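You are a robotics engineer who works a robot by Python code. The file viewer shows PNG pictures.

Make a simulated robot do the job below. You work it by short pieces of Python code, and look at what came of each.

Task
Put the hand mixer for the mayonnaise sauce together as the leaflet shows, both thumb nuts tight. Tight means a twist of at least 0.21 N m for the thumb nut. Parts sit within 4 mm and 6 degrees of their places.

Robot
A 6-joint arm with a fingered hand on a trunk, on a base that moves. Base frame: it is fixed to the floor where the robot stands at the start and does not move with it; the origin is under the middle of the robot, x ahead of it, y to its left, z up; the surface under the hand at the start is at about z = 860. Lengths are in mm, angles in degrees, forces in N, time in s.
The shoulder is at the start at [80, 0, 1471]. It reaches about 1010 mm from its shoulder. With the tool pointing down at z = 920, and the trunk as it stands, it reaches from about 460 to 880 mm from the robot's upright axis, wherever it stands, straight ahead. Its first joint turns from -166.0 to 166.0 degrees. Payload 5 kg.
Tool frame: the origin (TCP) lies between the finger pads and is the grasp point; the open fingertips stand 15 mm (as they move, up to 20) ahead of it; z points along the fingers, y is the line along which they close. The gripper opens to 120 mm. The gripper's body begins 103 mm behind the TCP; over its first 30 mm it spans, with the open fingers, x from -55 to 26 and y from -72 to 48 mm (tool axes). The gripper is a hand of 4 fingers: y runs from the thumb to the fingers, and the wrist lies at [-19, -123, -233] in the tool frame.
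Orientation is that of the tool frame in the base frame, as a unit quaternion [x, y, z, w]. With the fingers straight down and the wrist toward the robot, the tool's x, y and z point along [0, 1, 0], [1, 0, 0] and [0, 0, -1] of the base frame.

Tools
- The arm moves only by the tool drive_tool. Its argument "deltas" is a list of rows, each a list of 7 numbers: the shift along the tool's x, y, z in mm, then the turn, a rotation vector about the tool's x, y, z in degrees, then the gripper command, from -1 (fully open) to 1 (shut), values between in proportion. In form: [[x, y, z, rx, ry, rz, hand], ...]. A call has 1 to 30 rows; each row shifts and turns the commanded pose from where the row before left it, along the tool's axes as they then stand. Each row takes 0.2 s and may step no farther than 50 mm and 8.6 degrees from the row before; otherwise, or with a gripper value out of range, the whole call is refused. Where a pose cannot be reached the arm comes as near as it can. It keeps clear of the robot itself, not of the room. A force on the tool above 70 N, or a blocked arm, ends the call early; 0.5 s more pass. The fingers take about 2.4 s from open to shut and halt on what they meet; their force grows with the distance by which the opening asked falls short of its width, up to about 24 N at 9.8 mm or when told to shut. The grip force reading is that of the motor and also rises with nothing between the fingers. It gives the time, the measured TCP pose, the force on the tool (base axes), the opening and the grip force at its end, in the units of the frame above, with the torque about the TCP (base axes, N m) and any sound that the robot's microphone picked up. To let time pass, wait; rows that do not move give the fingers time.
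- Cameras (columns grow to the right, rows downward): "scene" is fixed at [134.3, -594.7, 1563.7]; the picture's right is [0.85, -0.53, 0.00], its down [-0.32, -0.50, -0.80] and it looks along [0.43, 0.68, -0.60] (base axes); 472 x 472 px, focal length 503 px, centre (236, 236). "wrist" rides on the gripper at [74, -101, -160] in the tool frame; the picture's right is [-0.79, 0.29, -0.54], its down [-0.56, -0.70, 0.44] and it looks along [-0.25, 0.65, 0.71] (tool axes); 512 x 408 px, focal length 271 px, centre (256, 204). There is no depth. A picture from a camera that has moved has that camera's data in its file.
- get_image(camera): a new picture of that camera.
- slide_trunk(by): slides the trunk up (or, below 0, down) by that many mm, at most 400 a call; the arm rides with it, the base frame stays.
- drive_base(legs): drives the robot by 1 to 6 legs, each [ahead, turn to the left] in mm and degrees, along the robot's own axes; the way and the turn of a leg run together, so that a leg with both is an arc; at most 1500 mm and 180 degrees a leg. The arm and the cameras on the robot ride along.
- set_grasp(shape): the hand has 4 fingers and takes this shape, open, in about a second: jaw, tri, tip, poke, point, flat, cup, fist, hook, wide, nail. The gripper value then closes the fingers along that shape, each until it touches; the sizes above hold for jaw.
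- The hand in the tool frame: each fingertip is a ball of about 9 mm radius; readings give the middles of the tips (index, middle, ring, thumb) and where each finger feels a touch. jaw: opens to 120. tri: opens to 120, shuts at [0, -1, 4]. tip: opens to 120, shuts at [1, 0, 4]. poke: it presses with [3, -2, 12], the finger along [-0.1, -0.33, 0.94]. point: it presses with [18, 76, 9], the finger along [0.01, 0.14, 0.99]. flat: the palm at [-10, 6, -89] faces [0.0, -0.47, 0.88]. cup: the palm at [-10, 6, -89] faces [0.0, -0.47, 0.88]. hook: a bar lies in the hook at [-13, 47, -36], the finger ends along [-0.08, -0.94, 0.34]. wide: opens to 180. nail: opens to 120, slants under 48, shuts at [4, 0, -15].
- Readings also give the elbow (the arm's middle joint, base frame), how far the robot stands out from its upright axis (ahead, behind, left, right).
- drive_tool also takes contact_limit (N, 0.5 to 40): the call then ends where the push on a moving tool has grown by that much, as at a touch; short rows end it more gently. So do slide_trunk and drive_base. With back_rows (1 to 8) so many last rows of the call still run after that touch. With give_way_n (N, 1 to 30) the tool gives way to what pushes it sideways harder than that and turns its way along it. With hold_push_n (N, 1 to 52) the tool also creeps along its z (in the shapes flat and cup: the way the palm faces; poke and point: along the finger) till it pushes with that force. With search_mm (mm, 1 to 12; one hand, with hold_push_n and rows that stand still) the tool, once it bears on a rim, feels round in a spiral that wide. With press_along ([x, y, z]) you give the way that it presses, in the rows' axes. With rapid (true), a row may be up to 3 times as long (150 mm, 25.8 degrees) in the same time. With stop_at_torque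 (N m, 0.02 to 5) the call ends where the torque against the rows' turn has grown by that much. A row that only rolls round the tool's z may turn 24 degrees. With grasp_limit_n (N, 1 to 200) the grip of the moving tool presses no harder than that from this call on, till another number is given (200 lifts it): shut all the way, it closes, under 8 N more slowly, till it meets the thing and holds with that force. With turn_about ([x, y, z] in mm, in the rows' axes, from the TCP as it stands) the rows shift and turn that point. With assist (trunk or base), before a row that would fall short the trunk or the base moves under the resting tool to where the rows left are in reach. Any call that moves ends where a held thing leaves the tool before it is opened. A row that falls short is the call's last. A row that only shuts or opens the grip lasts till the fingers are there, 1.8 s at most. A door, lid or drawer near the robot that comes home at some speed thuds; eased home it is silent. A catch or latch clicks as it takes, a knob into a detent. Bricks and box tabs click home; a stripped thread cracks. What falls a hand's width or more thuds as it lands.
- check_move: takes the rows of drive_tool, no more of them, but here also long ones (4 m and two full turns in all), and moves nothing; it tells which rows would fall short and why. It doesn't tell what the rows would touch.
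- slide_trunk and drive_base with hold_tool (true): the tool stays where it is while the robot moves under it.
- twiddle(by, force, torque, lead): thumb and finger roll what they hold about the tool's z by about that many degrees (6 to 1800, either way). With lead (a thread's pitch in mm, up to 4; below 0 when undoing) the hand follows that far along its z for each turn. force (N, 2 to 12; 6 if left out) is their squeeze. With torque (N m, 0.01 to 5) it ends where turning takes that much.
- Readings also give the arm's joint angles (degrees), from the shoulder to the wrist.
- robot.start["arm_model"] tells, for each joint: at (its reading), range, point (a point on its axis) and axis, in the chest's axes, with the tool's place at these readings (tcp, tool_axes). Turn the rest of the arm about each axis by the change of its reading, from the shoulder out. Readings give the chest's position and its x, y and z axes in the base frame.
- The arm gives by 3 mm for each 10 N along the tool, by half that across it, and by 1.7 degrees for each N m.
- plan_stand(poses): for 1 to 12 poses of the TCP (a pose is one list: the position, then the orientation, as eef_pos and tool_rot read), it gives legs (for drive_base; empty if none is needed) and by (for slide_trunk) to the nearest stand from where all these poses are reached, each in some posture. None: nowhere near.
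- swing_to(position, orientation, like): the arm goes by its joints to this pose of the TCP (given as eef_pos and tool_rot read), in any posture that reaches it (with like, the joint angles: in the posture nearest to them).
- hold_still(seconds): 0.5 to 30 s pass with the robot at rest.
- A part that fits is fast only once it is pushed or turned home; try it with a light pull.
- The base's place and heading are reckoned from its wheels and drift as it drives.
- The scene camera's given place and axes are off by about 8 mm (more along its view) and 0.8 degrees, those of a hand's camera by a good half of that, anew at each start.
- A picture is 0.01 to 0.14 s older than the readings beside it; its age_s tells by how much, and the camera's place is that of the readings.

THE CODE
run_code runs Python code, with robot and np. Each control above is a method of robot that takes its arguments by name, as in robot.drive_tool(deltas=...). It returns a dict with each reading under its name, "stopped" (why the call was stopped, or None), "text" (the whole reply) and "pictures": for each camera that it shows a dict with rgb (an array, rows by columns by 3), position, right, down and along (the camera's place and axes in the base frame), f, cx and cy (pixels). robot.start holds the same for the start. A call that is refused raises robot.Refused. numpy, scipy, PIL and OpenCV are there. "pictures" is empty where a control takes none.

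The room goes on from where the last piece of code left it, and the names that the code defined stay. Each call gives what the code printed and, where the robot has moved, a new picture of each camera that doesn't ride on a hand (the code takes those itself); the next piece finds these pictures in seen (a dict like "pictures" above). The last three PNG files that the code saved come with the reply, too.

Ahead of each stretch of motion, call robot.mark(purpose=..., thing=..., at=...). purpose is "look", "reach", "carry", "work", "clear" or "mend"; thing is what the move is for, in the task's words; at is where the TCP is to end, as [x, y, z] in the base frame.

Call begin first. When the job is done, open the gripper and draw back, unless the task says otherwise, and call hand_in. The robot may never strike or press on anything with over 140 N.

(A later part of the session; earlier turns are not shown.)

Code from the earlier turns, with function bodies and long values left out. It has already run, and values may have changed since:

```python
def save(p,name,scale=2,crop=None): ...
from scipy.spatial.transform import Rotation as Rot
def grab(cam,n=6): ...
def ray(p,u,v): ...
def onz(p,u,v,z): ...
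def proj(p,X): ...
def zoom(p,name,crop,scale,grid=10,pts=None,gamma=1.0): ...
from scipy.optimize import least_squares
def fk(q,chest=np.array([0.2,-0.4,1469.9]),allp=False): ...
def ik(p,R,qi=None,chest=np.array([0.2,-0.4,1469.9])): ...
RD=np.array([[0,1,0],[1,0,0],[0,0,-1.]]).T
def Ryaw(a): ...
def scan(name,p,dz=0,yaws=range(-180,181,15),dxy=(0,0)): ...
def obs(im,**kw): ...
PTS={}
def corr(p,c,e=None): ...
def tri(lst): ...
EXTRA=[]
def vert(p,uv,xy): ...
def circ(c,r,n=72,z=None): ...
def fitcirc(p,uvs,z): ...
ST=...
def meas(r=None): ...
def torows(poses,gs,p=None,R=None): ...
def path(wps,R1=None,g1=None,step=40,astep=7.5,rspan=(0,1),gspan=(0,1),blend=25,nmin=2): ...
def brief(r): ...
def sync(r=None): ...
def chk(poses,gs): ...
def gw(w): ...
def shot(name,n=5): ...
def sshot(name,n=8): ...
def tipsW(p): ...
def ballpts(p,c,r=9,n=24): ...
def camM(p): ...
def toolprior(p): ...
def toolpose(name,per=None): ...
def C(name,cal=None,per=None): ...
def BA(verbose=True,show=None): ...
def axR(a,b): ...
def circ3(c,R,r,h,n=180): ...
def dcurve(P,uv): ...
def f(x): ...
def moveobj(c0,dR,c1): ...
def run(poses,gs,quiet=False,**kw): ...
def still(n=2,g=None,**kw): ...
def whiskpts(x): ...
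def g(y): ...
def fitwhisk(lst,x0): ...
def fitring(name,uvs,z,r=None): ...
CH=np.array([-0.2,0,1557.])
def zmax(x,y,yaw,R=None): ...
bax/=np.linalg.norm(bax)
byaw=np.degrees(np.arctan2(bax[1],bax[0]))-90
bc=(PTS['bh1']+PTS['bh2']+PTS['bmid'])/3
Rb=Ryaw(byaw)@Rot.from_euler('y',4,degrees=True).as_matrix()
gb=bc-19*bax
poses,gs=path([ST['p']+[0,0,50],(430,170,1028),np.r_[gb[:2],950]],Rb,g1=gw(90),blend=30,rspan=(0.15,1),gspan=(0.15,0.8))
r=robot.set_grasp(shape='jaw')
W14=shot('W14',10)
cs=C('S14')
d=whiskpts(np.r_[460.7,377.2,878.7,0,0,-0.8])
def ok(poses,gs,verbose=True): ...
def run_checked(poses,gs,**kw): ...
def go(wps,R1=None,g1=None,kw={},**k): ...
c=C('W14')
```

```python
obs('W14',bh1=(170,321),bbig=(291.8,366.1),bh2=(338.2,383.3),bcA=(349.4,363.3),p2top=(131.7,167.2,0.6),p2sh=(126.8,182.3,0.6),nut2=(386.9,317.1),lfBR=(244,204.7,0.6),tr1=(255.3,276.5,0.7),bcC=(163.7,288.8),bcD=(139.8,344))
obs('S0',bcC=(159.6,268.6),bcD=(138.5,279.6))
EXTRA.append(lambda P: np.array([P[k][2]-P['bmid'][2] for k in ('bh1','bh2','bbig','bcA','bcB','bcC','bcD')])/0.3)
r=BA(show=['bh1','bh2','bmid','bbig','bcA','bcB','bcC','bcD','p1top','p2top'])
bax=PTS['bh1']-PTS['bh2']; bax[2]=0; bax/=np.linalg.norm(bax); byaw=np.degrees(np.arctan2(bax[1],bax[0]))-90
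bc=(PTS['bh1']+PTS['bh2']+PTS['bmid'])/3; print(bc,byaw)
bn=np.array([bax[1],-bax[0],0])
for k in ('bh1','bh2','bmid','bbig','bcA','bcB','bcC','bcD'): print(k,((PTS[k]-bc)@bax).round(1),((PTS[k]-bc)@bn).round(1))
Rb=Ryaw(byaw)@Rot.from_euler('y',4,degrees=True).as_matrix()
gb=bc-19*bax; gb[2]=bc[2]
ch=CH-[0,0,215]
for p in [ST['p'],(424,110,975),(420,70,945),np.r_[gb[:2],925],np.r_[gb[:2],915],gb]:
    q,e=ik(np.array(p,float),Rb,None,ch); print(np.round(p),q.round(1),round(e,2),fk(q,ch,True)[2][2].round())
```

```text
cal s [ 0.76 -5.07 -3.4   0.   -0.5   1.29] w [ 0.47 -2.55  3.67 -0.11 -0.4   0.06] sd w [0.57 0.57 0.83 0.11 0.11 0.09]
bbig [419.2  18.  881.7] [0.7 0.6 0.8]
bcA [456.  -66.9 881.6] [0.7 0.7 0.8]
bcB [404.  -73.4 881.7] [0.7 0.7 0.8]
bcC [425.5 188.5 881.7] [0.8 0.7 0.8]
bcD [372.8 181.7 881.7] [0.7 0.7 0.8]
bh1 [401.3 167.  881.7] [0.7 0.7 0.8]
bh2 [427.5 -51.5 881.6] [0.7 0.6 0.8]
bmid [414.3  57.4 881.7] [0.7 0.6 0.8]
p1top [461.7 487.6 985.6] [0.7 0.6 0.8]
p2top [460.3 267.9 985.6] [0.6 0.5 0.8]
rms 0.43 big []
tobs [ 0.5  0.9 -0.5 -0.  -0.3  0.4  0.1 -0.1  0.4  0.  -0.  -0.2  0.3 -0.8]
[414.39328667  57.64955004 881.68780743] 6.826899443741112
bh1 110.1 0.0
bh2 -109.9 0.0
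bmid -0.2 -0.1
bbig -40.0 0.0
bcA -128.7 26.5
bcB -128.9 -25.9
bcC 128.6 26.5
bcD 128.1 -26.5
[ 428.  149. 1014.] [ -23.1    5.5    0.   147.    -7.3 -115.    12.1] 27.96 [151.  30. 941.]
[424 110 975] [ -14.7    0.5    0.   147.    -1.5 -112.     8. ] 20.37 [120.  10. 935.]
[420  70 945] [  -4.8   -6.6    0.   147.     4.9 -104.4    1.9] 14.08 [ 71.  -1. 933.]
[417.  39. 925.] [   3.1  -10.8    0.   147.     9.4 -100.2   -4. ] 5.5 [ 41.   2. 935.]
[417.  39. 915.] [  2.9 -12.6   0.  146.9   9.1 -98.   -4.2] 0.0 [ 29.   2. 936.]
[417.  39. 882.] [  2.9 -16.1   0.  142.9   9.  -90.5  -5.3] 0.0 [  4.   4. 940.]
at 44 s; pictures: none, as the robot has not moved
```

```python
robot.mark(purpose='reach',thing='bridge',at=gb.round(1).tolist())
r=robot.slide_trunk(by=-120,hold_tool=True); ST['last']=r; sync(); brief(r)
r=go([np.r_[gb[:2],993]],Rb,g1=gw(84))
r=robot.slide_trunk(by=-88,contact_limit=8); ST['last']=r; ST['p']=ST['p']-[0,0,88]; brief(r)
W15=shot('W15',10); S15=sshot('S15'); c=C('W15'); cs=C('S15')
zoom(c,'a.png',(0,100,512,408),2.4,grid=20,pts=proj(c,np.array(list(PTS.values()))))
zoom(cs,'b.png',(130,240,250,365),9,pts=np.vstack([ballpts(cs,t) for t in tipsW(S15)]))
```

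```text
t 46.3 pos [ 427.7  149.8 1015.1] cmd-meas [0. 0. 0.] rot err [0. 0. 0.] F [0.0, 0.0, -0.1] T [-0.01, 0.02, 0.01] w 113.3 gf 0.1 stopped None
    fingertips: [[7.9, 69.0, 3.9], [-14.2, 68.6, 4.9], [-34.3, 69.1, -0.3], [0.2, -69.9, 2.2]]
    joint angles: [-27.6, -7.7, 0.0, 143.2, -13.9, -99.2, 20.8]
    chest position: [0.7, 0.8, 1437.4]
t 48.4 pos [417.7  39.2 991.8] cmd-meas [-1.  -0.4  1.2] rot err [-0.06 -0.07 -0.48] F [0.3, 0.0, 1.0] T [-0.05, -0.06, -0.01] w 87.1 gf 1.5 stopped None
    fingertips: [[8.7, 53.8, 4.2], [-14.0, 51.1, 4.8], [-34.9, 53.2, 0.1], [0.9, -51.8, 4.4]]
    joint angles: [3.0, -14.5, 0.0, 144.6, 9.4, -93.8, -5.3]
    joints allow a turn about the tool's z of: [50.0, -50.0]
    chest position: [0.5, 0.7, 1437.5]
t 54.4 pos [417.5  39.2 903.9] cmd-meas [-0.8 -0.4  1.1] rot err [ 0.1   0.1  -0.39] F [0.7, 0.1, 0.6] T [0.01, -0.02, 0.03] w 85.4 gf 0.0 stopped None
    fingertips: [[7.3, 50.9, 4.7], [-14.0, 51.1, 4.8], [-34.9, 53.2, 0.1], [0.9, -51.8, 4.4]]
    joint angles: [2.8, -14.4, 0.0, 144.7, 9.0, -94.0, -5.1]
    chest position: [1.2, 1.1, 1347.7]
at 54 s; pictures: scene, a.png, b.png
```

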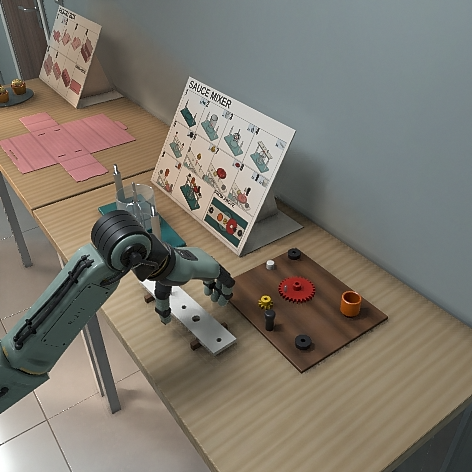

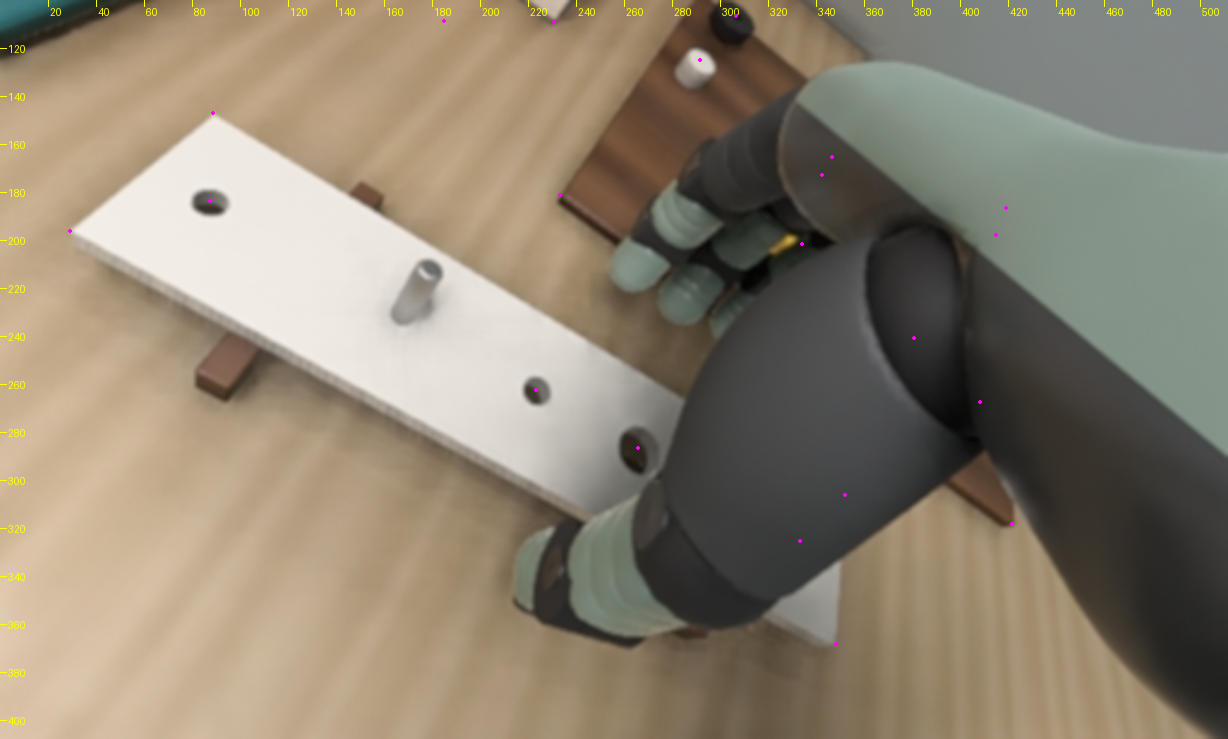

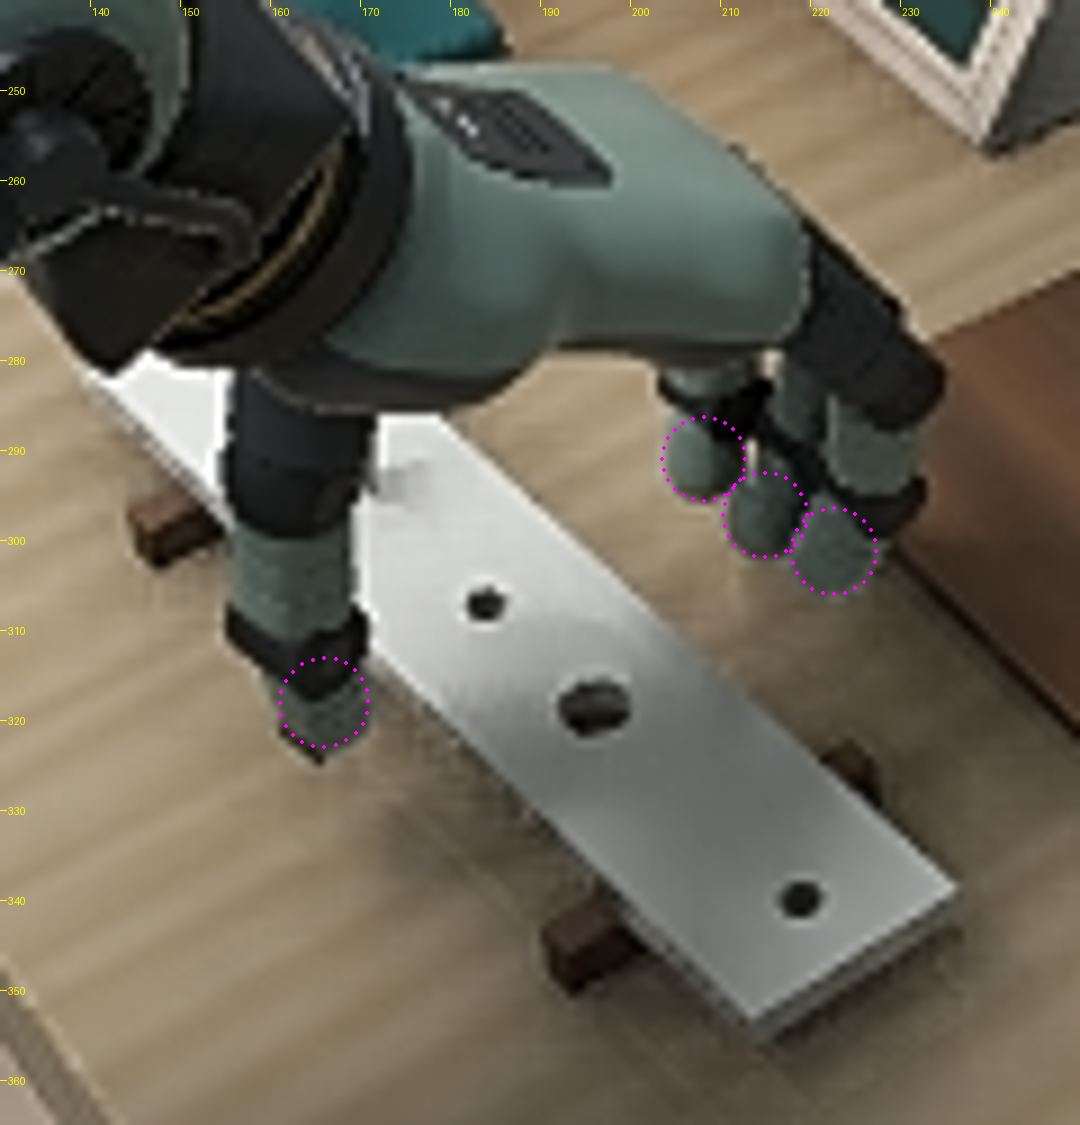

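```python
W15['usecmd']=False; W15.pop('tp',None)
obs('W15',bh1=(87.7,184.2),bmid=(223.7,262.6),bbig=(266.2,287.2,0.6),bcC=(88.5,147,0.6),bcD=(29,196,0.6),bpin=(179.3,212.2,0.5),cap=(291.5,124.8,0.6),tr4=(421.5,318,0.7))
obs('S0',bpin=(168.9,283,0.5))
r=BA(show=['bh1','bmid','bpin']); c=C('W15')
print('pin',(PTS['bpin']-bc)@bax,(PTS['bpin']-bc)@bn, 'tool',toolpose('W15')[0],ST['p'])
E=[bc+bax*s-bn*26.3-[0,0,h] for s in range(-30,129,8) for h in (0,10)]
zoom(c,'a.png',(20,170,260,330),5,pts=np.r_[proj(c,np.array(E)),proj(c,circ(PTS['bpin'],4,16)),proj(c,circ(PTS['bmid'],5,16)),proj(c,circ(PTS['bh1'],5,16))])
```

```text
cal s [ 0.64 -4.86 -3.3   0.02 -0.49  1.27] w [ 0.45 -2.5   3.69 -0.09 -0.4   0.07] sd w [0.55 0.55 0.82 0.1  0.11 0.08]
bh1 [401.4 166.8 881.6] [0.7 0.6 0.8]
bmid [414.4  57.4 881.6] [0.6 0.5 0.7]
bpin [408.6 104.9 911.4] [1.  0.6 1.5]
rms 0.42 big []
tobs [ 0.5  0.9 -0.5 -0.  -0.3  0.5  0.1 -0.1  0.4  0.  -0.1 -0.2  0.3 -0.7]
pin 47.556093873419506 -0.15348126855415523 tool [417.37931609  39.07904601 904.21801633] [416.65181926  38.78426365 905.        ]
at 54 s; pictures: a.png
```

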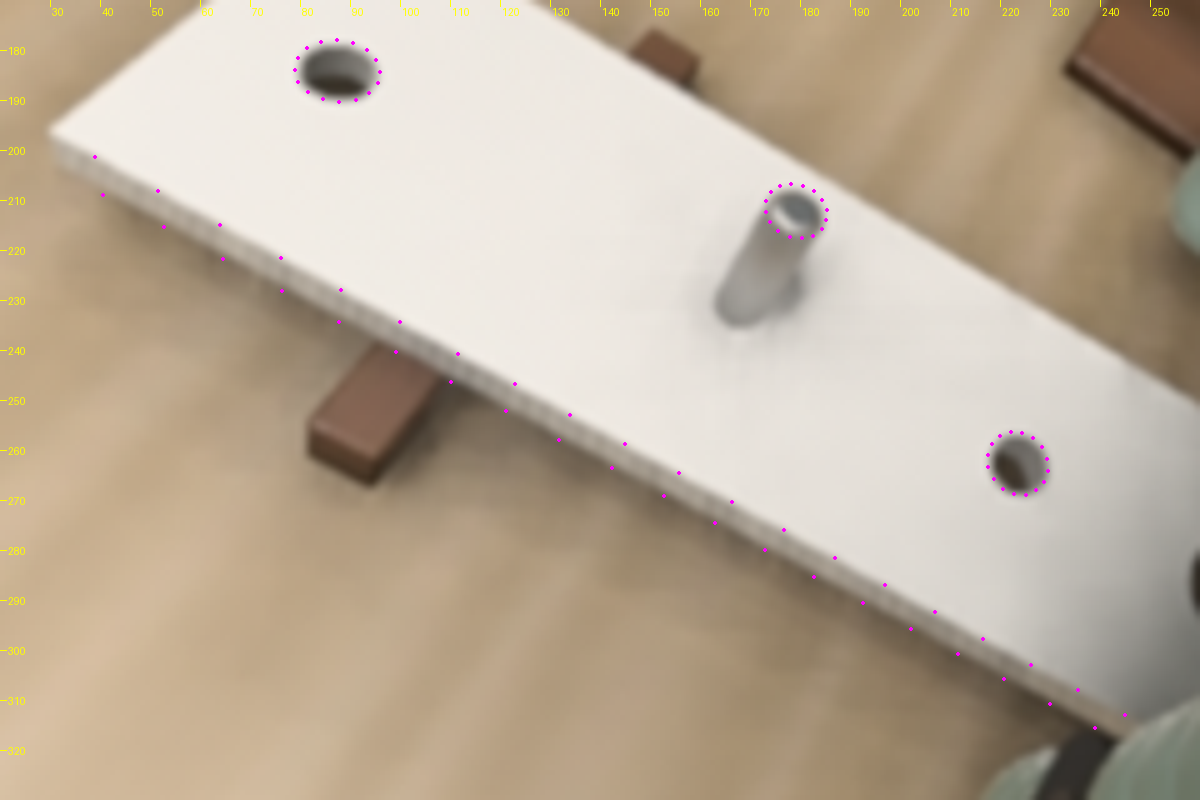

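```python
r=go([ST['p']+[-0.7,-0.3,-22.8]],g1=gw(66),step=12,nmin=3)
r=still(1,1.0,grasp_limit_n=22)
W16=shot('W16',8); c=C('W16'); print(toolpose('W16')[0])
zoom(c,'a.png',(0,100,400,408),3,grid=20,pts=proj(c,np.array(list(PTS.values()))))
```

```text
t 55.5 pos [417.1  39.1 881. ] cmd-meas [-1.1 -0.6  1.2] rot err [ 0.1   0.1  -0.39] F [0.3, 0.1, 0.4] T [0.03, 0.02, 0.03] w 71.4 gf 0.1 stopped None
    fingertips: [[7.3, 43.8, 5.1], [-14.0, 43.7, 5.2], [-36.0, 43.7, -0.1], [-0.3, -46.0, 4.4]]
    joint angles: [2.9, -16.7, 0.0, 142.0, 9.1, -89.1, -6.0]
    joints allow a turn about the tool's z of: [0.0, -60.0]
    chest position: [0.9, 1.1, 1347.8]
t 56.8 pos [417.2  39.1 880.9] cmd-meas [-1.2 -0.6  1.3] rot err [ 0.1   0.1  -0.39] F [-0.9, 0.1, 0.3] T [-0.01, -0.03, 0.02] w 46.5 gf 21.7 stopped None
    mean force: [0.3, 0.07, -0.33]
    fingertips: [[6.4, 30.9, 5.2], [-14.5, 30.8, 5.0], [-36.3, 30.3, 2.0], [0.8, -35.3, 3.2]]
    touch: [[7.3, 24.6, 4.8], [-13.6, 24.3, 5.2], [-35.7, 22.8, 1.6], [1.0, -27.3, 3.5]]
    joint angles: [2.9, -16.7, 0.0, 142.0, 9.0, -89.1, -6.0]
    joints allow a turn about the tool's z of: [0.0, -60.0]
    chest position: [1.1, 1.1, 1347.8]
[416.27699256  38.58396346 881.22614005]
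at 57 s; pictures: scene, a.png
```

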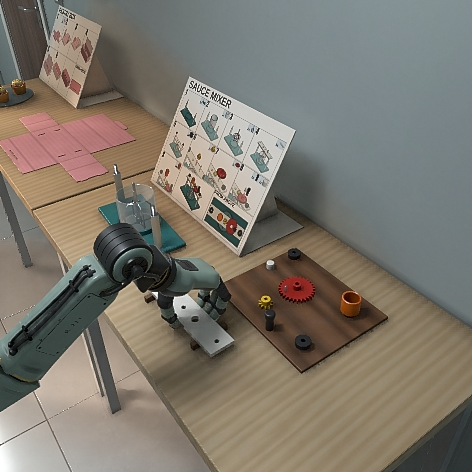

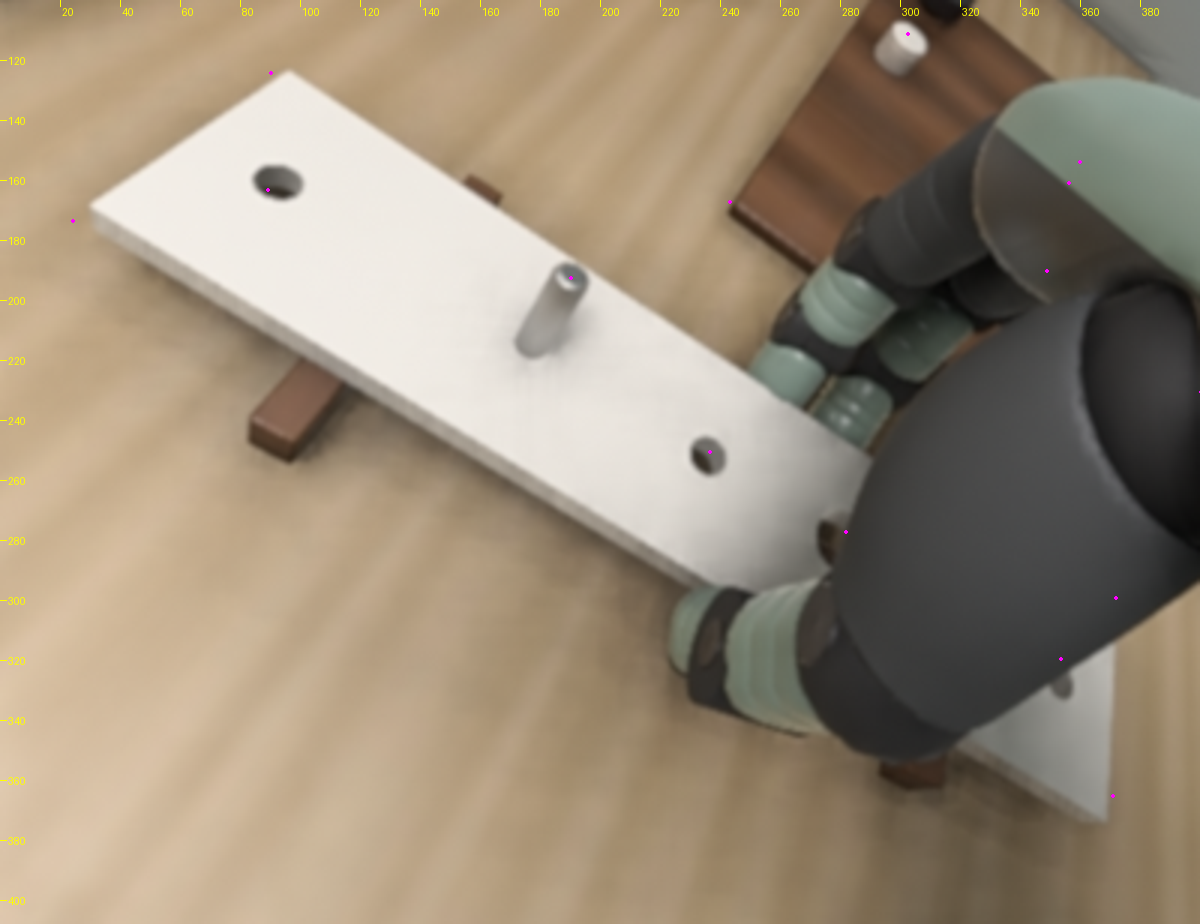

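```python
robot.mark(purpose='carry',thing='bridge',at=[461,397,972])
r=robot.slide_trunk(by=60); ST['last']=r; ST['p']=ST['p']+[0,0,60]; brief(r)
W17=shot('W17',8); c=C('W17'); S17=sshot('S17')
zoom(c,'a.png',(0,100,400,408),3,grid=20)
print(r['trunk travel left (down, up)'])
```

```text
t 58.1 pos [418.2  39.2 940.7] cmd-meas [-2.2 -0.7  1.5] rot err [ 0.1   0.1  -0.39] F [0.4, -0.3, -0.9] T [-0.04, 0.0, 0.03] w 44.2 gf 21.4 stopped None
    fingertips: [[6.4, 30.9, 5.2], [-13.7, 29.5, 4.9], [-35.5, 28.9, -1.0], [1.4, -33.4, 4.0]]
    touch: [[8.0, 25.6, 4.8], [-13.9, 24.2, 4.5], [-34.2, 23.0, 0.2], [1.2, -27.4, 4.1]]
    joint angles: [2.8, -16.5, 0.0, 142.3, 9.0, -89.6, -5.8]
    chest position: [0.3, -1.4, 1405.7]
[-687.0, 153.0]
at 58 s; pictures: scene, a.png
```

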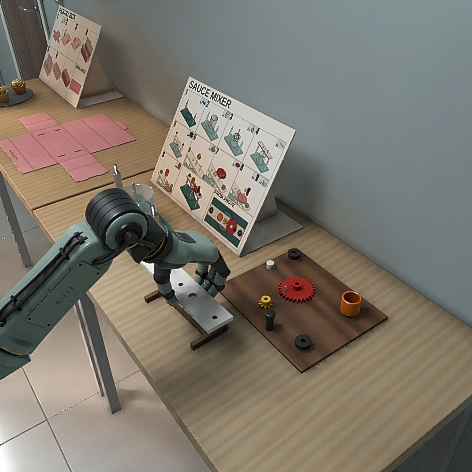

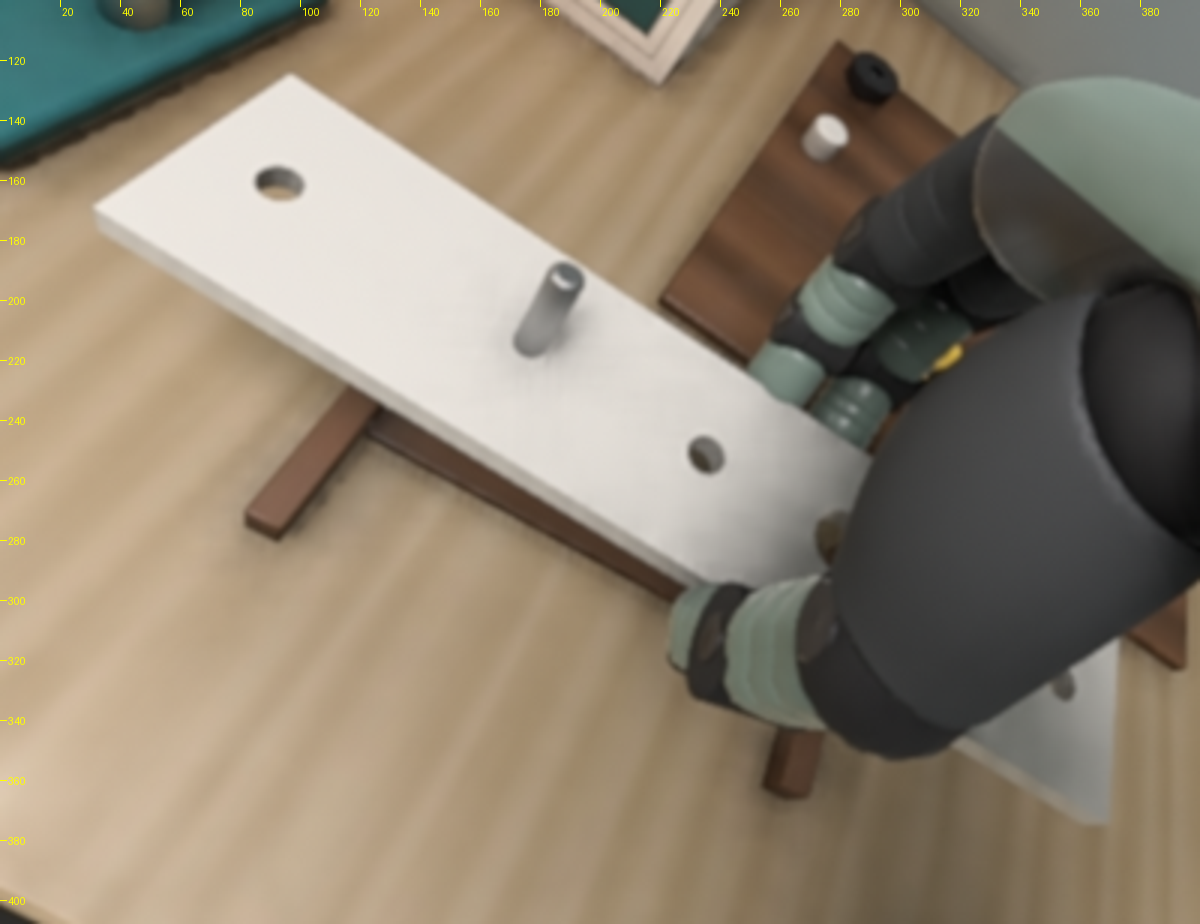

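```python
r=robot.slide_trunk(by=152); ST['last']=r; ST['p']=ST['p']+[0,0,152]; brief(r); print(r['trunk travel left (down, up)'])
W18=shot('W18',8); c=C('W18'); CH=np.array(r['chest position'])
BM={'h1':(110,0,0),'h2':(-110,0,0),'mid':(0,0,0),'big':(-40,0,0),'pin':(47.7,0,29.8),'C':(128.5,-26.4,0),'D':(128.5,26.4,0),'B':(-128.5,26.4,0),'A':(-128.5,-26.4,0)}
def Rx6(x): return axR(x[3],x[4])@Rot.from_euler('z',x[5],degrees=True).as_matrix()
def fitmodel(M,lst,x0,prior=None):
    def g(x):
        R=Rx6(x); out=[proj(C(n),x[:3]+R@np.array(M[k],float))-uv for n,o in lst for k,uv in o.items()]
        if prior is not None: out.append(np.atleast_1d(prior(x)))
        return np.concatenate(out)
    r=least_squares(g,x0); print('fit',r.x.round(2),'res',r.fun.round(1),'sd',(np.sqrt(np.diag(np.linalg.inv(r.jac.T@r.jac)))*.4).round(2)); return r.x
zoom(c,'a.png',(10,110,260,290),4.8,grid=10)
zoom(c,'b.png',(300,290,400,390),8,grid=10)
```

```text
t 60.4 pos [ 417.6   39.8 1091.4] cmd-meas [-1.6 -1.3  2.8] rot err [ 0.1   0.1  -0.39] F [-0.5, -0.5, -1.4] T [-0.02, -0.01, -0.01] w 43.8 gf 22.1 stopped None
    fingertips: [[6.4, 30.9, 5.2], [-14.4, 30.8, 5.6], [-35.9, 30.1, 0.4], [1.4, -33.4, 4.0]]
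    touch: [[7.5, 25.6, 5.2], [-14.4, 24.6, 5.0], [-34.7, 23.8, 0.1], [-0.2, -27.8, 3.9]]
    joint angles: [2.7, -16.7, 0.0, 142.1, 8.9, -89.2, -5.8]
    chest position: [-0.1, 0.1, 1559.4]
[-839.0, 1.0]
at 60 s; pictures: scene, a.png, b.png
```

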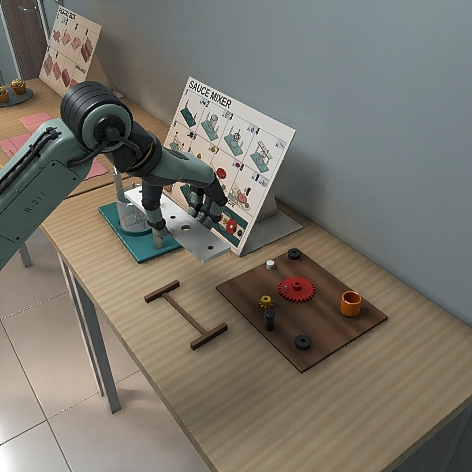

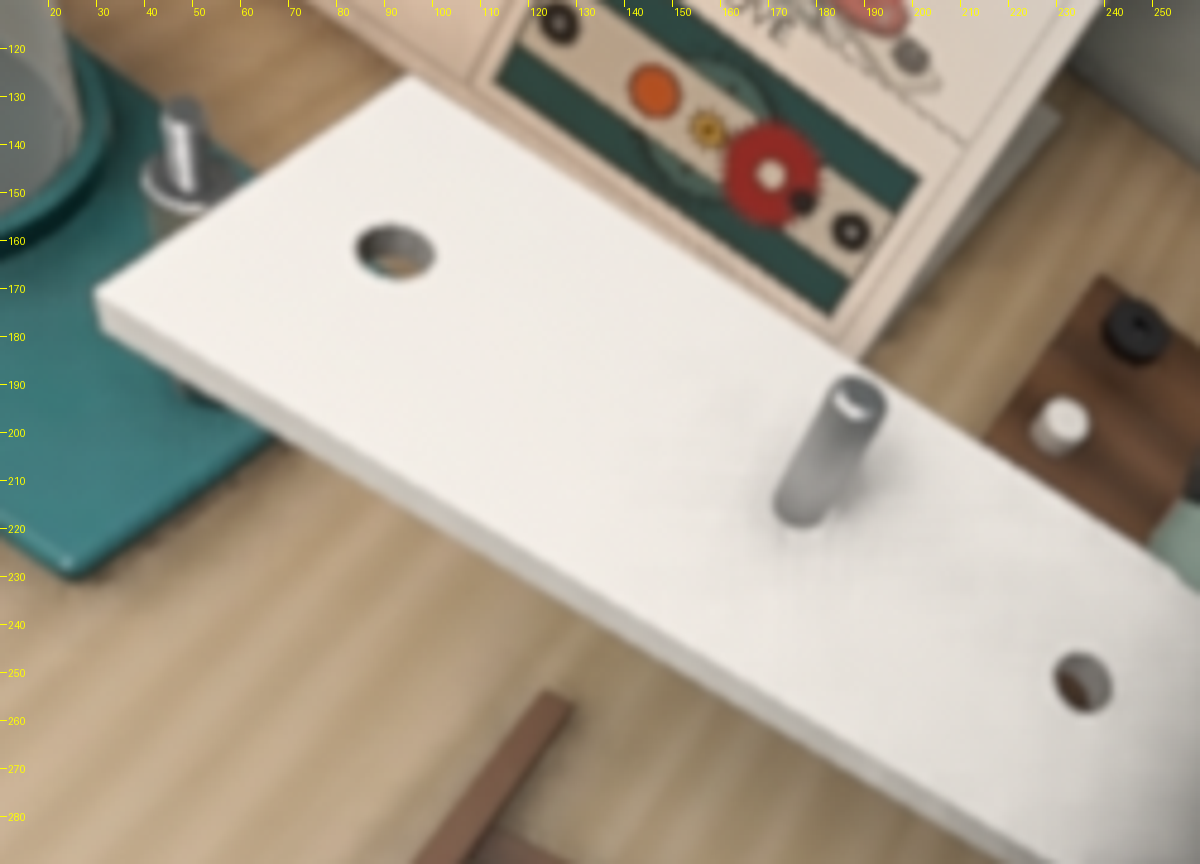

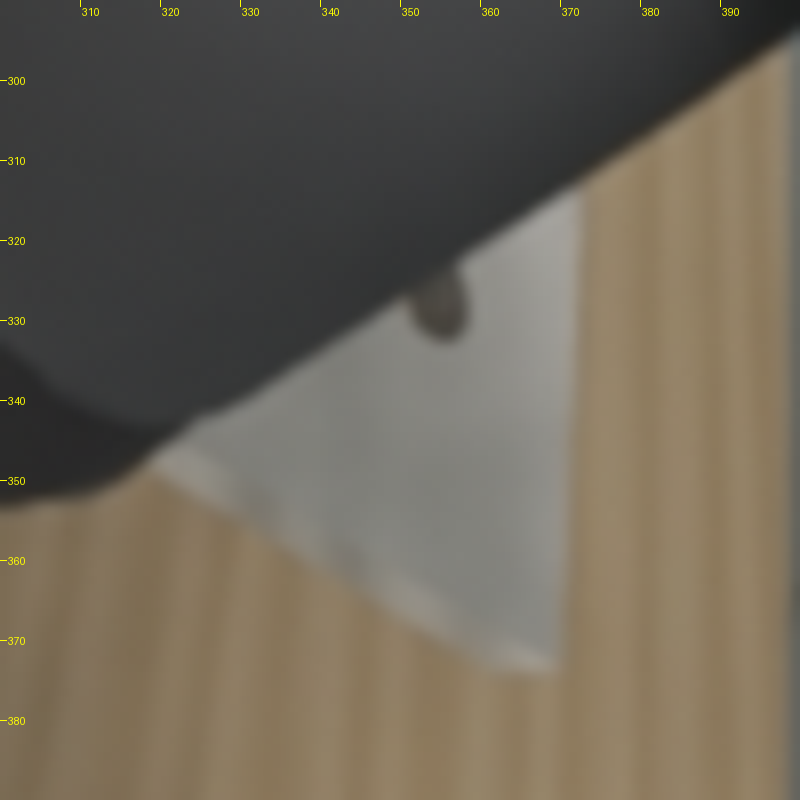

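```python
W18['usecmd']=False; W18.pop('tp',None)
xb=fitmodel(BM,[('W18',{'h1':(92.4,162.3),'mid':(235.7,252.1),'pin':(188.8,193.2),'C':(95.8,125.2),'D':(29.2,170.5),'B':(370,373.7),'h2':(355,327.3)})],np.array([414,57,1091,0,0,95.]))
tp,tR=toolpose('W18'); bT=tR.T@(xb[:3]-tp); bRT=tR.T@Rx6(xb); print(tp,bT)
pp1=(PTS['p1top']+PTS['p1sh'])/2; pp2=(PTS['p2top']+PTS['p2sh'])/2
mc=(pp1+pp2)/2; myaw=np.degrees(np.arctan2(*(pp2-pp1)[1::-1]))%360; print(mc,myaw,np.linalg.norm(pp1-pp2))
Rgoal=Rot.from_euler('z',myaw,degrees=True).as_matrix()@bRT.T
pgoal=np.r_[mc[:2],1006]-Rgoal@bT; print(pgoal,Rot.from_matrix(Rgoal@RD.T).as_euler('xyz',degrees=True))
rv=Rot.from_matrix(Rgoal@ST['R'].T).as_rotvec(); print(np.degrees(rv))
poses,gs=path([(470,170,1080),(470,380,1040),pgoal+[0,0,0]],Rgoal,blend=70,astep=7.9)
print(len(poses),ok(poses,gs))
q=np.array(ST['last']['joint angles'])
for p,R in poses:
    q,e=ik(p,R,q,CH); print(p.round(),round(Rot.from_matrix(R@RD.T).as_euler('xyz',degrees=True)[2]),q.round(),round(e,1))
cs=C('S15'); d=whiskpts(np.r_[460.7,377.2,878.7,0,0,-0.8])
zoom(cs,'a.png',(100,160,180,250),11,pts=proj(cs,np.array(list(d.values()))))
```

```text
fit [ 413.88   58.56 1091.85   -0.82   -1.1    94.73] res [ 0.3  0.2 -0.2 -0.2  0.3 -0.3 -0.  -0.4 -0.1  0.6  0.3  1.  -0.6 -0.9] sd [0.13 0.15 0.2  0.13 0.42 0.08]
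[ 416.87310158   39.64823931 1092.10950571] [19.07704457 -0.59344603  1.54831547]
[460.90994943 377.78751423 973.92727846] 269.6017904543512 219.50827739742437
[ 459.61993844  396.89284047 1005.92604666] [   4.83120518    0.97496959 -177.9096357 ]
[ -1.58673256   1.15241652 175.24571693]
would fall short: row 18, 19, 20, 21, 22, 23 (row 18: joint 5 at its end (1 is at the shoulder); short by 8.0 mm and 4.0 degrees; another posture of the arm reaches the last pose; with assist the robot looks for a place from which the rows are in reach)
fingertips at the last pose, as now bent (base frame): [[429.0, 389.0, 999.0], [428.0, 410.0, 997.0], [428.0, 431.0, 1000.0], [493.0, 398.0, 1001.0]]
29 False
[ 416.   40. 1094.] 7 [  3. -17.   0. 142.   9. -90.  -6.] 0.0
[ 418.   43. 1094.] 9 [  3. -16.   0. 142.  10. -90.  -7.] 0.0
[ 420.   49. 1093.] 12 [  3. -15.   0. 141.  12. -90. -10.] 0.0
[ 424.   58. 1092.] 16 [  3. -14.   0. 140.  14. -91. -13.] 0.0
[ 428.   69. 1091.] 22 [  2. -12.   0. 138.  17. -92. -16.] 0.0
[ 434.   82. 1090.] 28 [  1. -10.   0. 136.  20. -94. -21.] 0.0
[ 440.   97. 1088.] 36 [  0.  -8.   0. 134.  23. -96. -26.] 0.0
[ 447.  113. 1086.] 43 [ -1.  -5.   0. 131.  27. -98. -31.] 0.0
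[ 452.  130. 1084.] 51 [  -2.   -2.    0.  127.   29. -100.  -36.] 0.0
[ 457.  146. 1082.] 59 [  -4.    1.    0.  124.   32. -102.  -41.] 0.0
[ 462.  163. 1080.] 67 [  -6.    4.    0.  120.   34. -104.  -45.] 0.0
[ 465.  180. 1077.] 75 [  -8.    6.    0.  116.   36. -106.  -50.] 0.0
[ 467.  197. 1074.] 83 [ -10.    9.    0.  112.   38. -108.  -55.] 0.0
[ 469.  214. 1071.] 91 [ -13.   12.    0.  108.   39. -110.  -60.] 0.0
[ 470.  231. 1068.] 98 [ -15.   15.    0.  103.   39. -112.  -65.] 0.0
[ 470.  248. 1065.] 106 [ -17.   17.    0.   99.   40. -113.  -70.] 0.0
[ 470.  266. 1062.] 114 [ -20.   20.    0.   94.   40. -115.  -75.] 0.0
[ 470.  283. 1059.] 122 [ -23.   23.    0.   89.   39. -115.  -81.] 7.6
[ 470.  300. 1055.] 130 [ -25.   26.    0.   83.   38. -115.  -87.] 14.7
[ 470.  317. 1052.] 138 [ -28.   29.    0.   76.   37. -115.  -94.] 20.5
[ 470.  334. 1048.] 145 [ -31.   33.    0.   68.   35. -115. -101.] 23.9
[ 469.  351. 1044.] 153 [ -33.   38.    0.   58.   32. -115. -109.] 23.5
[ 469.  367. 1038.] 161 [ -36.   42.    0.   50.   30. -115. -116.] 18.8
[ 467.  380. 1032.] 167 [ -37.   45.    0.   44.   27. -115. -122.] 11.9
[ 465.  388. 1024.] 173 [ -39.   46.    0.   41.   25. -115. -127.] 5.5
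[ 463.  392. 1016.] 177 [ -40.   47.    0.   40.   23. -115. -131.] 0.8
[ 461.  395. 1010.] 180 [ -41.   48.    0.   37.   22. -114. -134.] 0.0
[ 460.  396. 1007.] -178 [ -41.   49.    0.   34.   21. -113. -135.] 0.0
[ 460.  397. 1006.] -178 [ -42.   49.    0.   34.   20. -113. -136.] 0.0
at 60 s; pictures: scene, a.png
```

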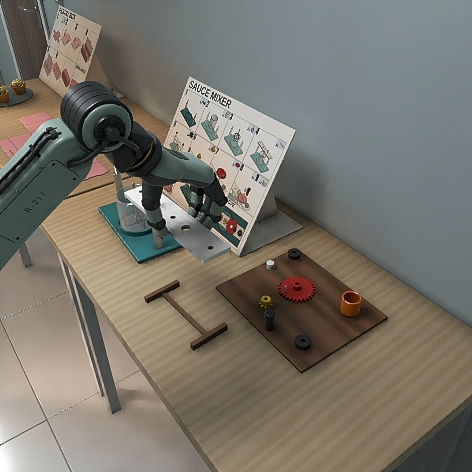

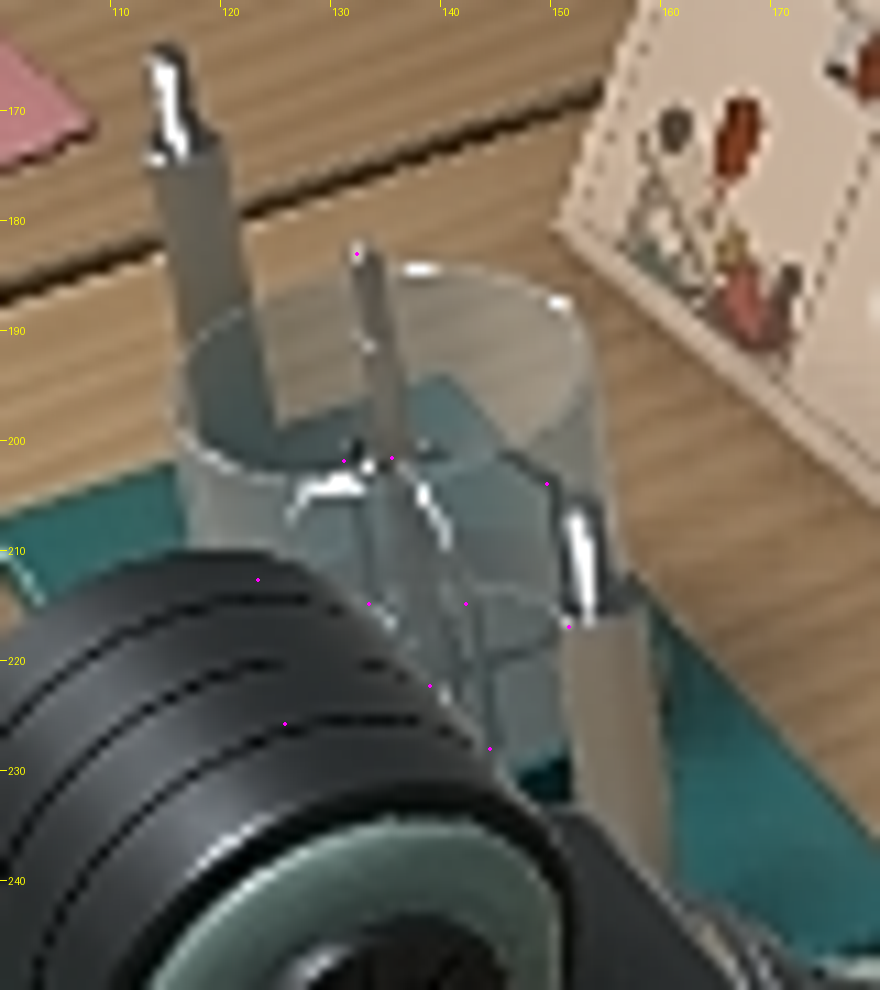

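```python
Rstart=ST['R'].copy()
Rmid=Rot.from_rotvec(rv*(60/175.3)).as_matrix()@Rstart
r=go([(462,215,1055)],Rmid,astep=7.0,rspan=(0.0,1))
W19=shot('W19',10); c=C('W19'); S19=sshot('S19')
zoom(c,'a.png',(0,0,512,408),2.4,grid=20,pts=proj(c,np.array([PTS[k] for k in ('p1top','p1sh','p2top','p2sh','lfBL','lfBR','bc2','bc3')]+[d['top']])))
u,v=proj(c,d['top']).astype(int); zoom(c,'b.png',(u-70,v-60,u+70,v+90),7,pts=proj(c,np.array([PTS[k] for k in ('p1top','p1sh')]+list(d.values()))))
```

```text
t 63.1 pos [ 461.5  216.3 1053.3] cmd-meas [ 0.5 -1.3  1.7] rot err [ 0.2   0.15 -0.13] F [0.8, -0.3, -1.0] T [-0.02, -0.04, 0.01] w 43.8 gf 22.1 stopped None
    fingertips: [[8.2, 31.0, 4.6], [-14.4, 30.8, 5.6], [-35.9, 30.1, 0.4], [1.4, -33.4, 4.0]]
    touch: [[8.2, 25.5, 4.3], [-14.2, 23.3, 4.8], [-34.9, 23.4, -0.1], [-1.1, -27.9, 4.2]]
    joint angles: [-14.2, 3.3, 0.0, 115.7, 30.2, -96.4, -41.9]
    joints allow a turn about the tool's z of: [110.0, -40.0]
    chest position: [-0.0, 0.3, 1559.4]
at 63 s; pictures: scene, a.png, b.png
```

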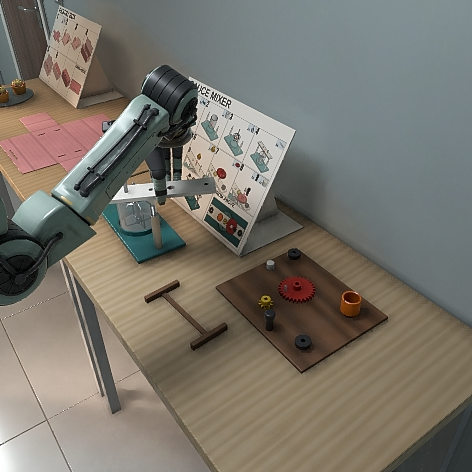

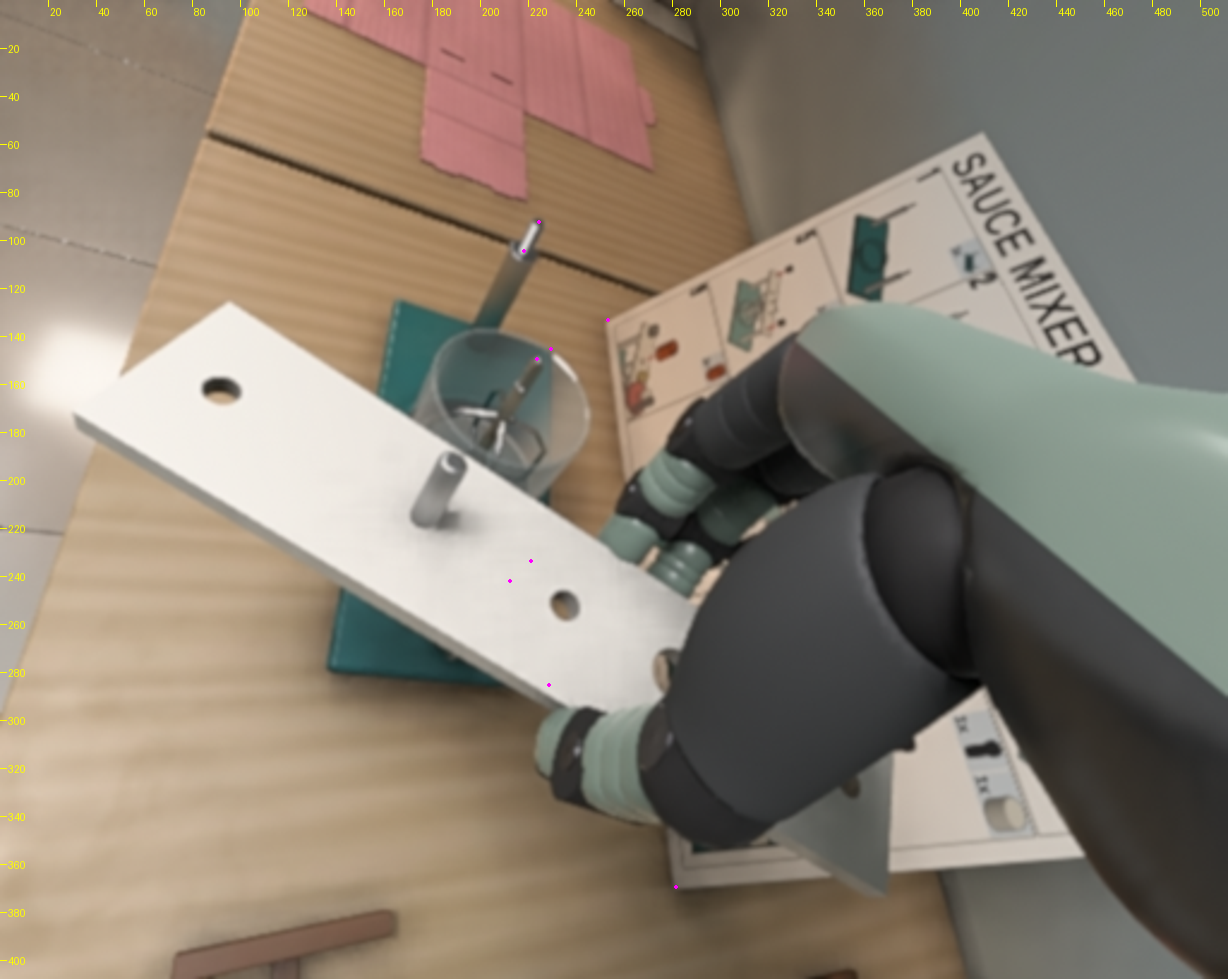

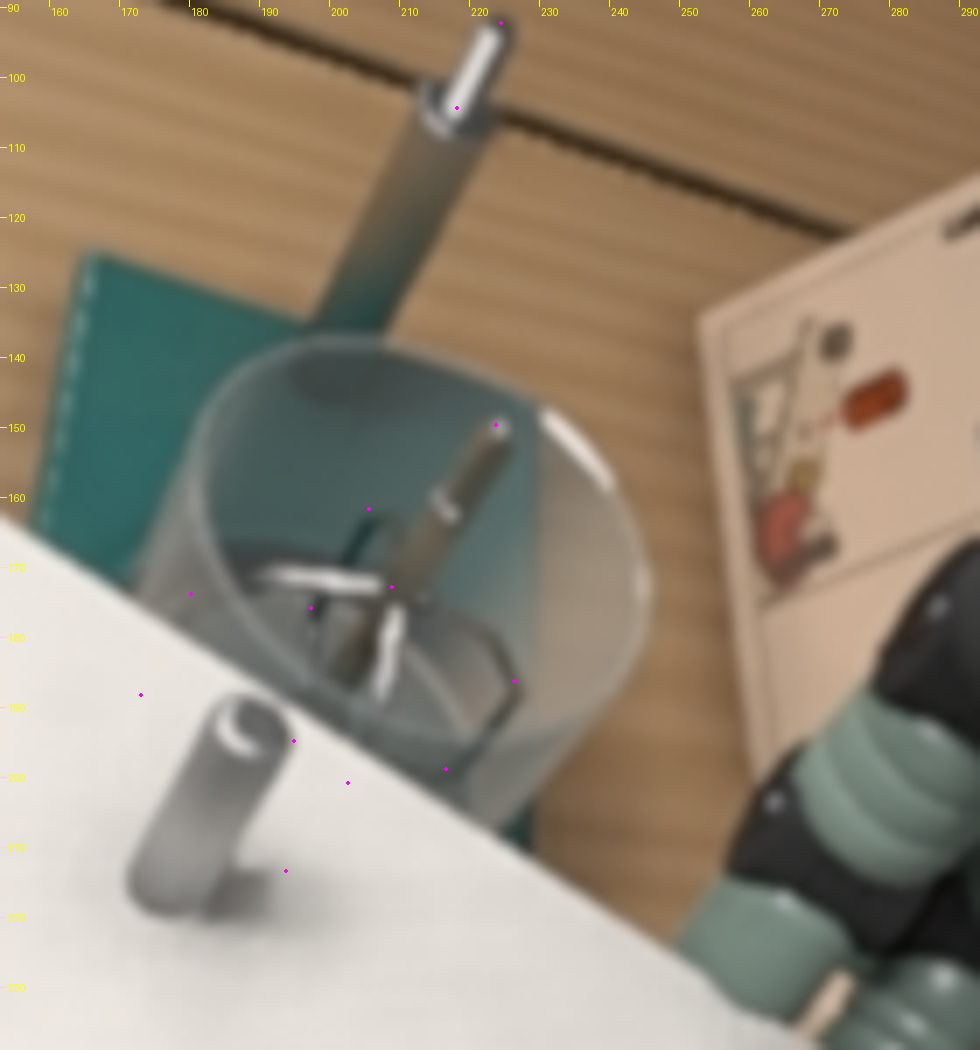

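```python
obs('W19',p1top=(224.3,93,0.5),p1sh=(218.2,104.6,0.6),lfBL=(252.7,134,0.7),lfTL=(409.7,54.5,0.7),lfBR=(281,370,0.7),wt2=(224.2,150.2,0.5))
obs('S15',wt2=(133.3,183.4,0.4))
EXTRA.append(lambda P:(P['wt2'][2]-988.5)/1.0)
r=BA(show=['wt2','p1top','p1sh','p2top','p2sh'])
n=21; t=np.arange(1,n+1)/n
def ease(t,a=0.2):
    v=1/(1-a); return np.where(t<a,v*t*t/(2*a),np.where(t>1-a,1-v*(1-t)**2/(2*a),v*(t-a/2)))
e=ease(t); p0=ST['p']; R0=ST['R']; rv2=Rot.from_matrix(Rgoal@R0.T).as_rotvec()
sy=1-(1-e)**2.0
poses=[(np.array([p0[0]+(pgoal[0]-p0[0])*a,p0[1]+(pgoal[1]-p0[1])*a,p0[2]+(pgoal[2]-p0[2])*b]),Rot.from_rotvec(rv2*b).as_matrix()@R0) for a,b in zip(sy,e)]
gs=[1.0]*n
q=np.array(ST['last']['joint angles'])
for p,R in poses:
    q,er=ik(p,R,q,CH); print(p.round(),round(Rot.from_matrix(R@RD.T).as_euler('xyz',degrees=True)[2]),q[5].round(1),round(er,1),end=' | ')
r=run_checked(poses,gs)
W20=shot('W20',10); c=C('W20'); S20=sshot('S20'); cs=C('S20')
zoom(c,'a.png',(0,0,512,408),2.4,grid=20,pts=proj(c,np.array([PTS[k] for k in ('p1top','p1sh','p2top','p2sh','wt2')])))
zoom(cs,'b.png',(80,130,200,270),8)
```

```text
cal s [ 0.63 -5.06 -3.68  0.01 -0.49  1.26] w [ 0.54 -2.43  3.62 -0.08 -0.4   0.07] sd w [0.53 0.51 0.73 0.09 0.1  0.08]
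p1sh [461.6 487.4 962.3] [0.6 0.6 0.8]
p1top [461.7 487.5 985.4] [0.6 0.6 0.8]
p2sh [459.9 268.1 962.5] [0.5 0.5 0.8]
p2top [460.3 267.8 985.5] [0.5 0.5 0.7]
wt2 [461.6 376.9 988.2] [0.9 1.6 1. ]
rms 0.42 big []
tobs [ 0.4  0.9 -0.6 -0.1 -0.3  0.4  0.2 -0.1  0.4  0.1 -0.1 -0.2  0.2 -0.8]
[ 462.  218. 1055.] 68 -96.9 0.0 | [ 462.  225. 1054.] 70 -97.3 0.0 | [ 462.  237. 1052.] 74 -98.1 0.0 | [ 461.  254. 1049.] 80 -99.1 0.0 | [ 461.  272. 1047.] 87 -100.5 0.0 | [ 461.  290. 1044.] 94 -101.9 0.0 | [ 461.  306. 1041.] 100 -103.4 0.0 | [ 461.  320. 1038.] 107 -104.9 0.0 | [ 460.  334. 1035.] 114 -106.3 0.0 | [ 460.  346. 1032.] 121 -107.8 0.0 | [ 460.  357. 1029.] 128 -109.1 0.0 | [ 460.  366. 1026.] 135 -110.4 0.0 | [ 460.  374. 1023.] 142 -111.5 0.0 | [ 460.  381. 1020.] 148 -112.5 0.0 | [ 460.  387. 1017.] 155 -113.2 0.0 | [ 460.  391. 1014.] 162 -113.5 0.0 | [ 460.  395. 1011.] 169 -113.6 0.0 | [ 460.  396. 1009.] 175 -113.4 0.0 | [ 460.  397. 1007.] 179 -113.1 0.0 | [ 460.  397. 1006.] -179 -112.9 0.0 | [ 460.  397. 1006.] -178 -112.8 0.0 | t 67.7 pos [ 459.   398.5 1002.4] cmd-meas [ 0.6 -1.6  3.5] rot err [ 0.21  0.23 -0.23] F [-0.5, 0.5, -1.6] T [0.01, 0.01, 0.01] w 43.4 gf 21.5 stopped None
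    fingertips: [[8.2, 31.0, 4.6], [-14.4, 30.8, 5.6], [-35.9, 30.1, 0.4], [0.0, -34.3, 4.0]]
    touch: [[8.9, 25.3, 4.7], [-13.2, 24.9, 4.9], [-35.3, 23.0, 0.5], [0.0, -28.2, 4.4]]
    joint angles: [-41.8, 49.3, 0.0, 32.5, 20.0, -112.1, -136.4]
    joints allow a turn about the tool's z of: [240.0, -10.0]
    chest position: [0.1, 0.6, 1559.4]
at 68 s; pictures: scene, a.png, b.png
```

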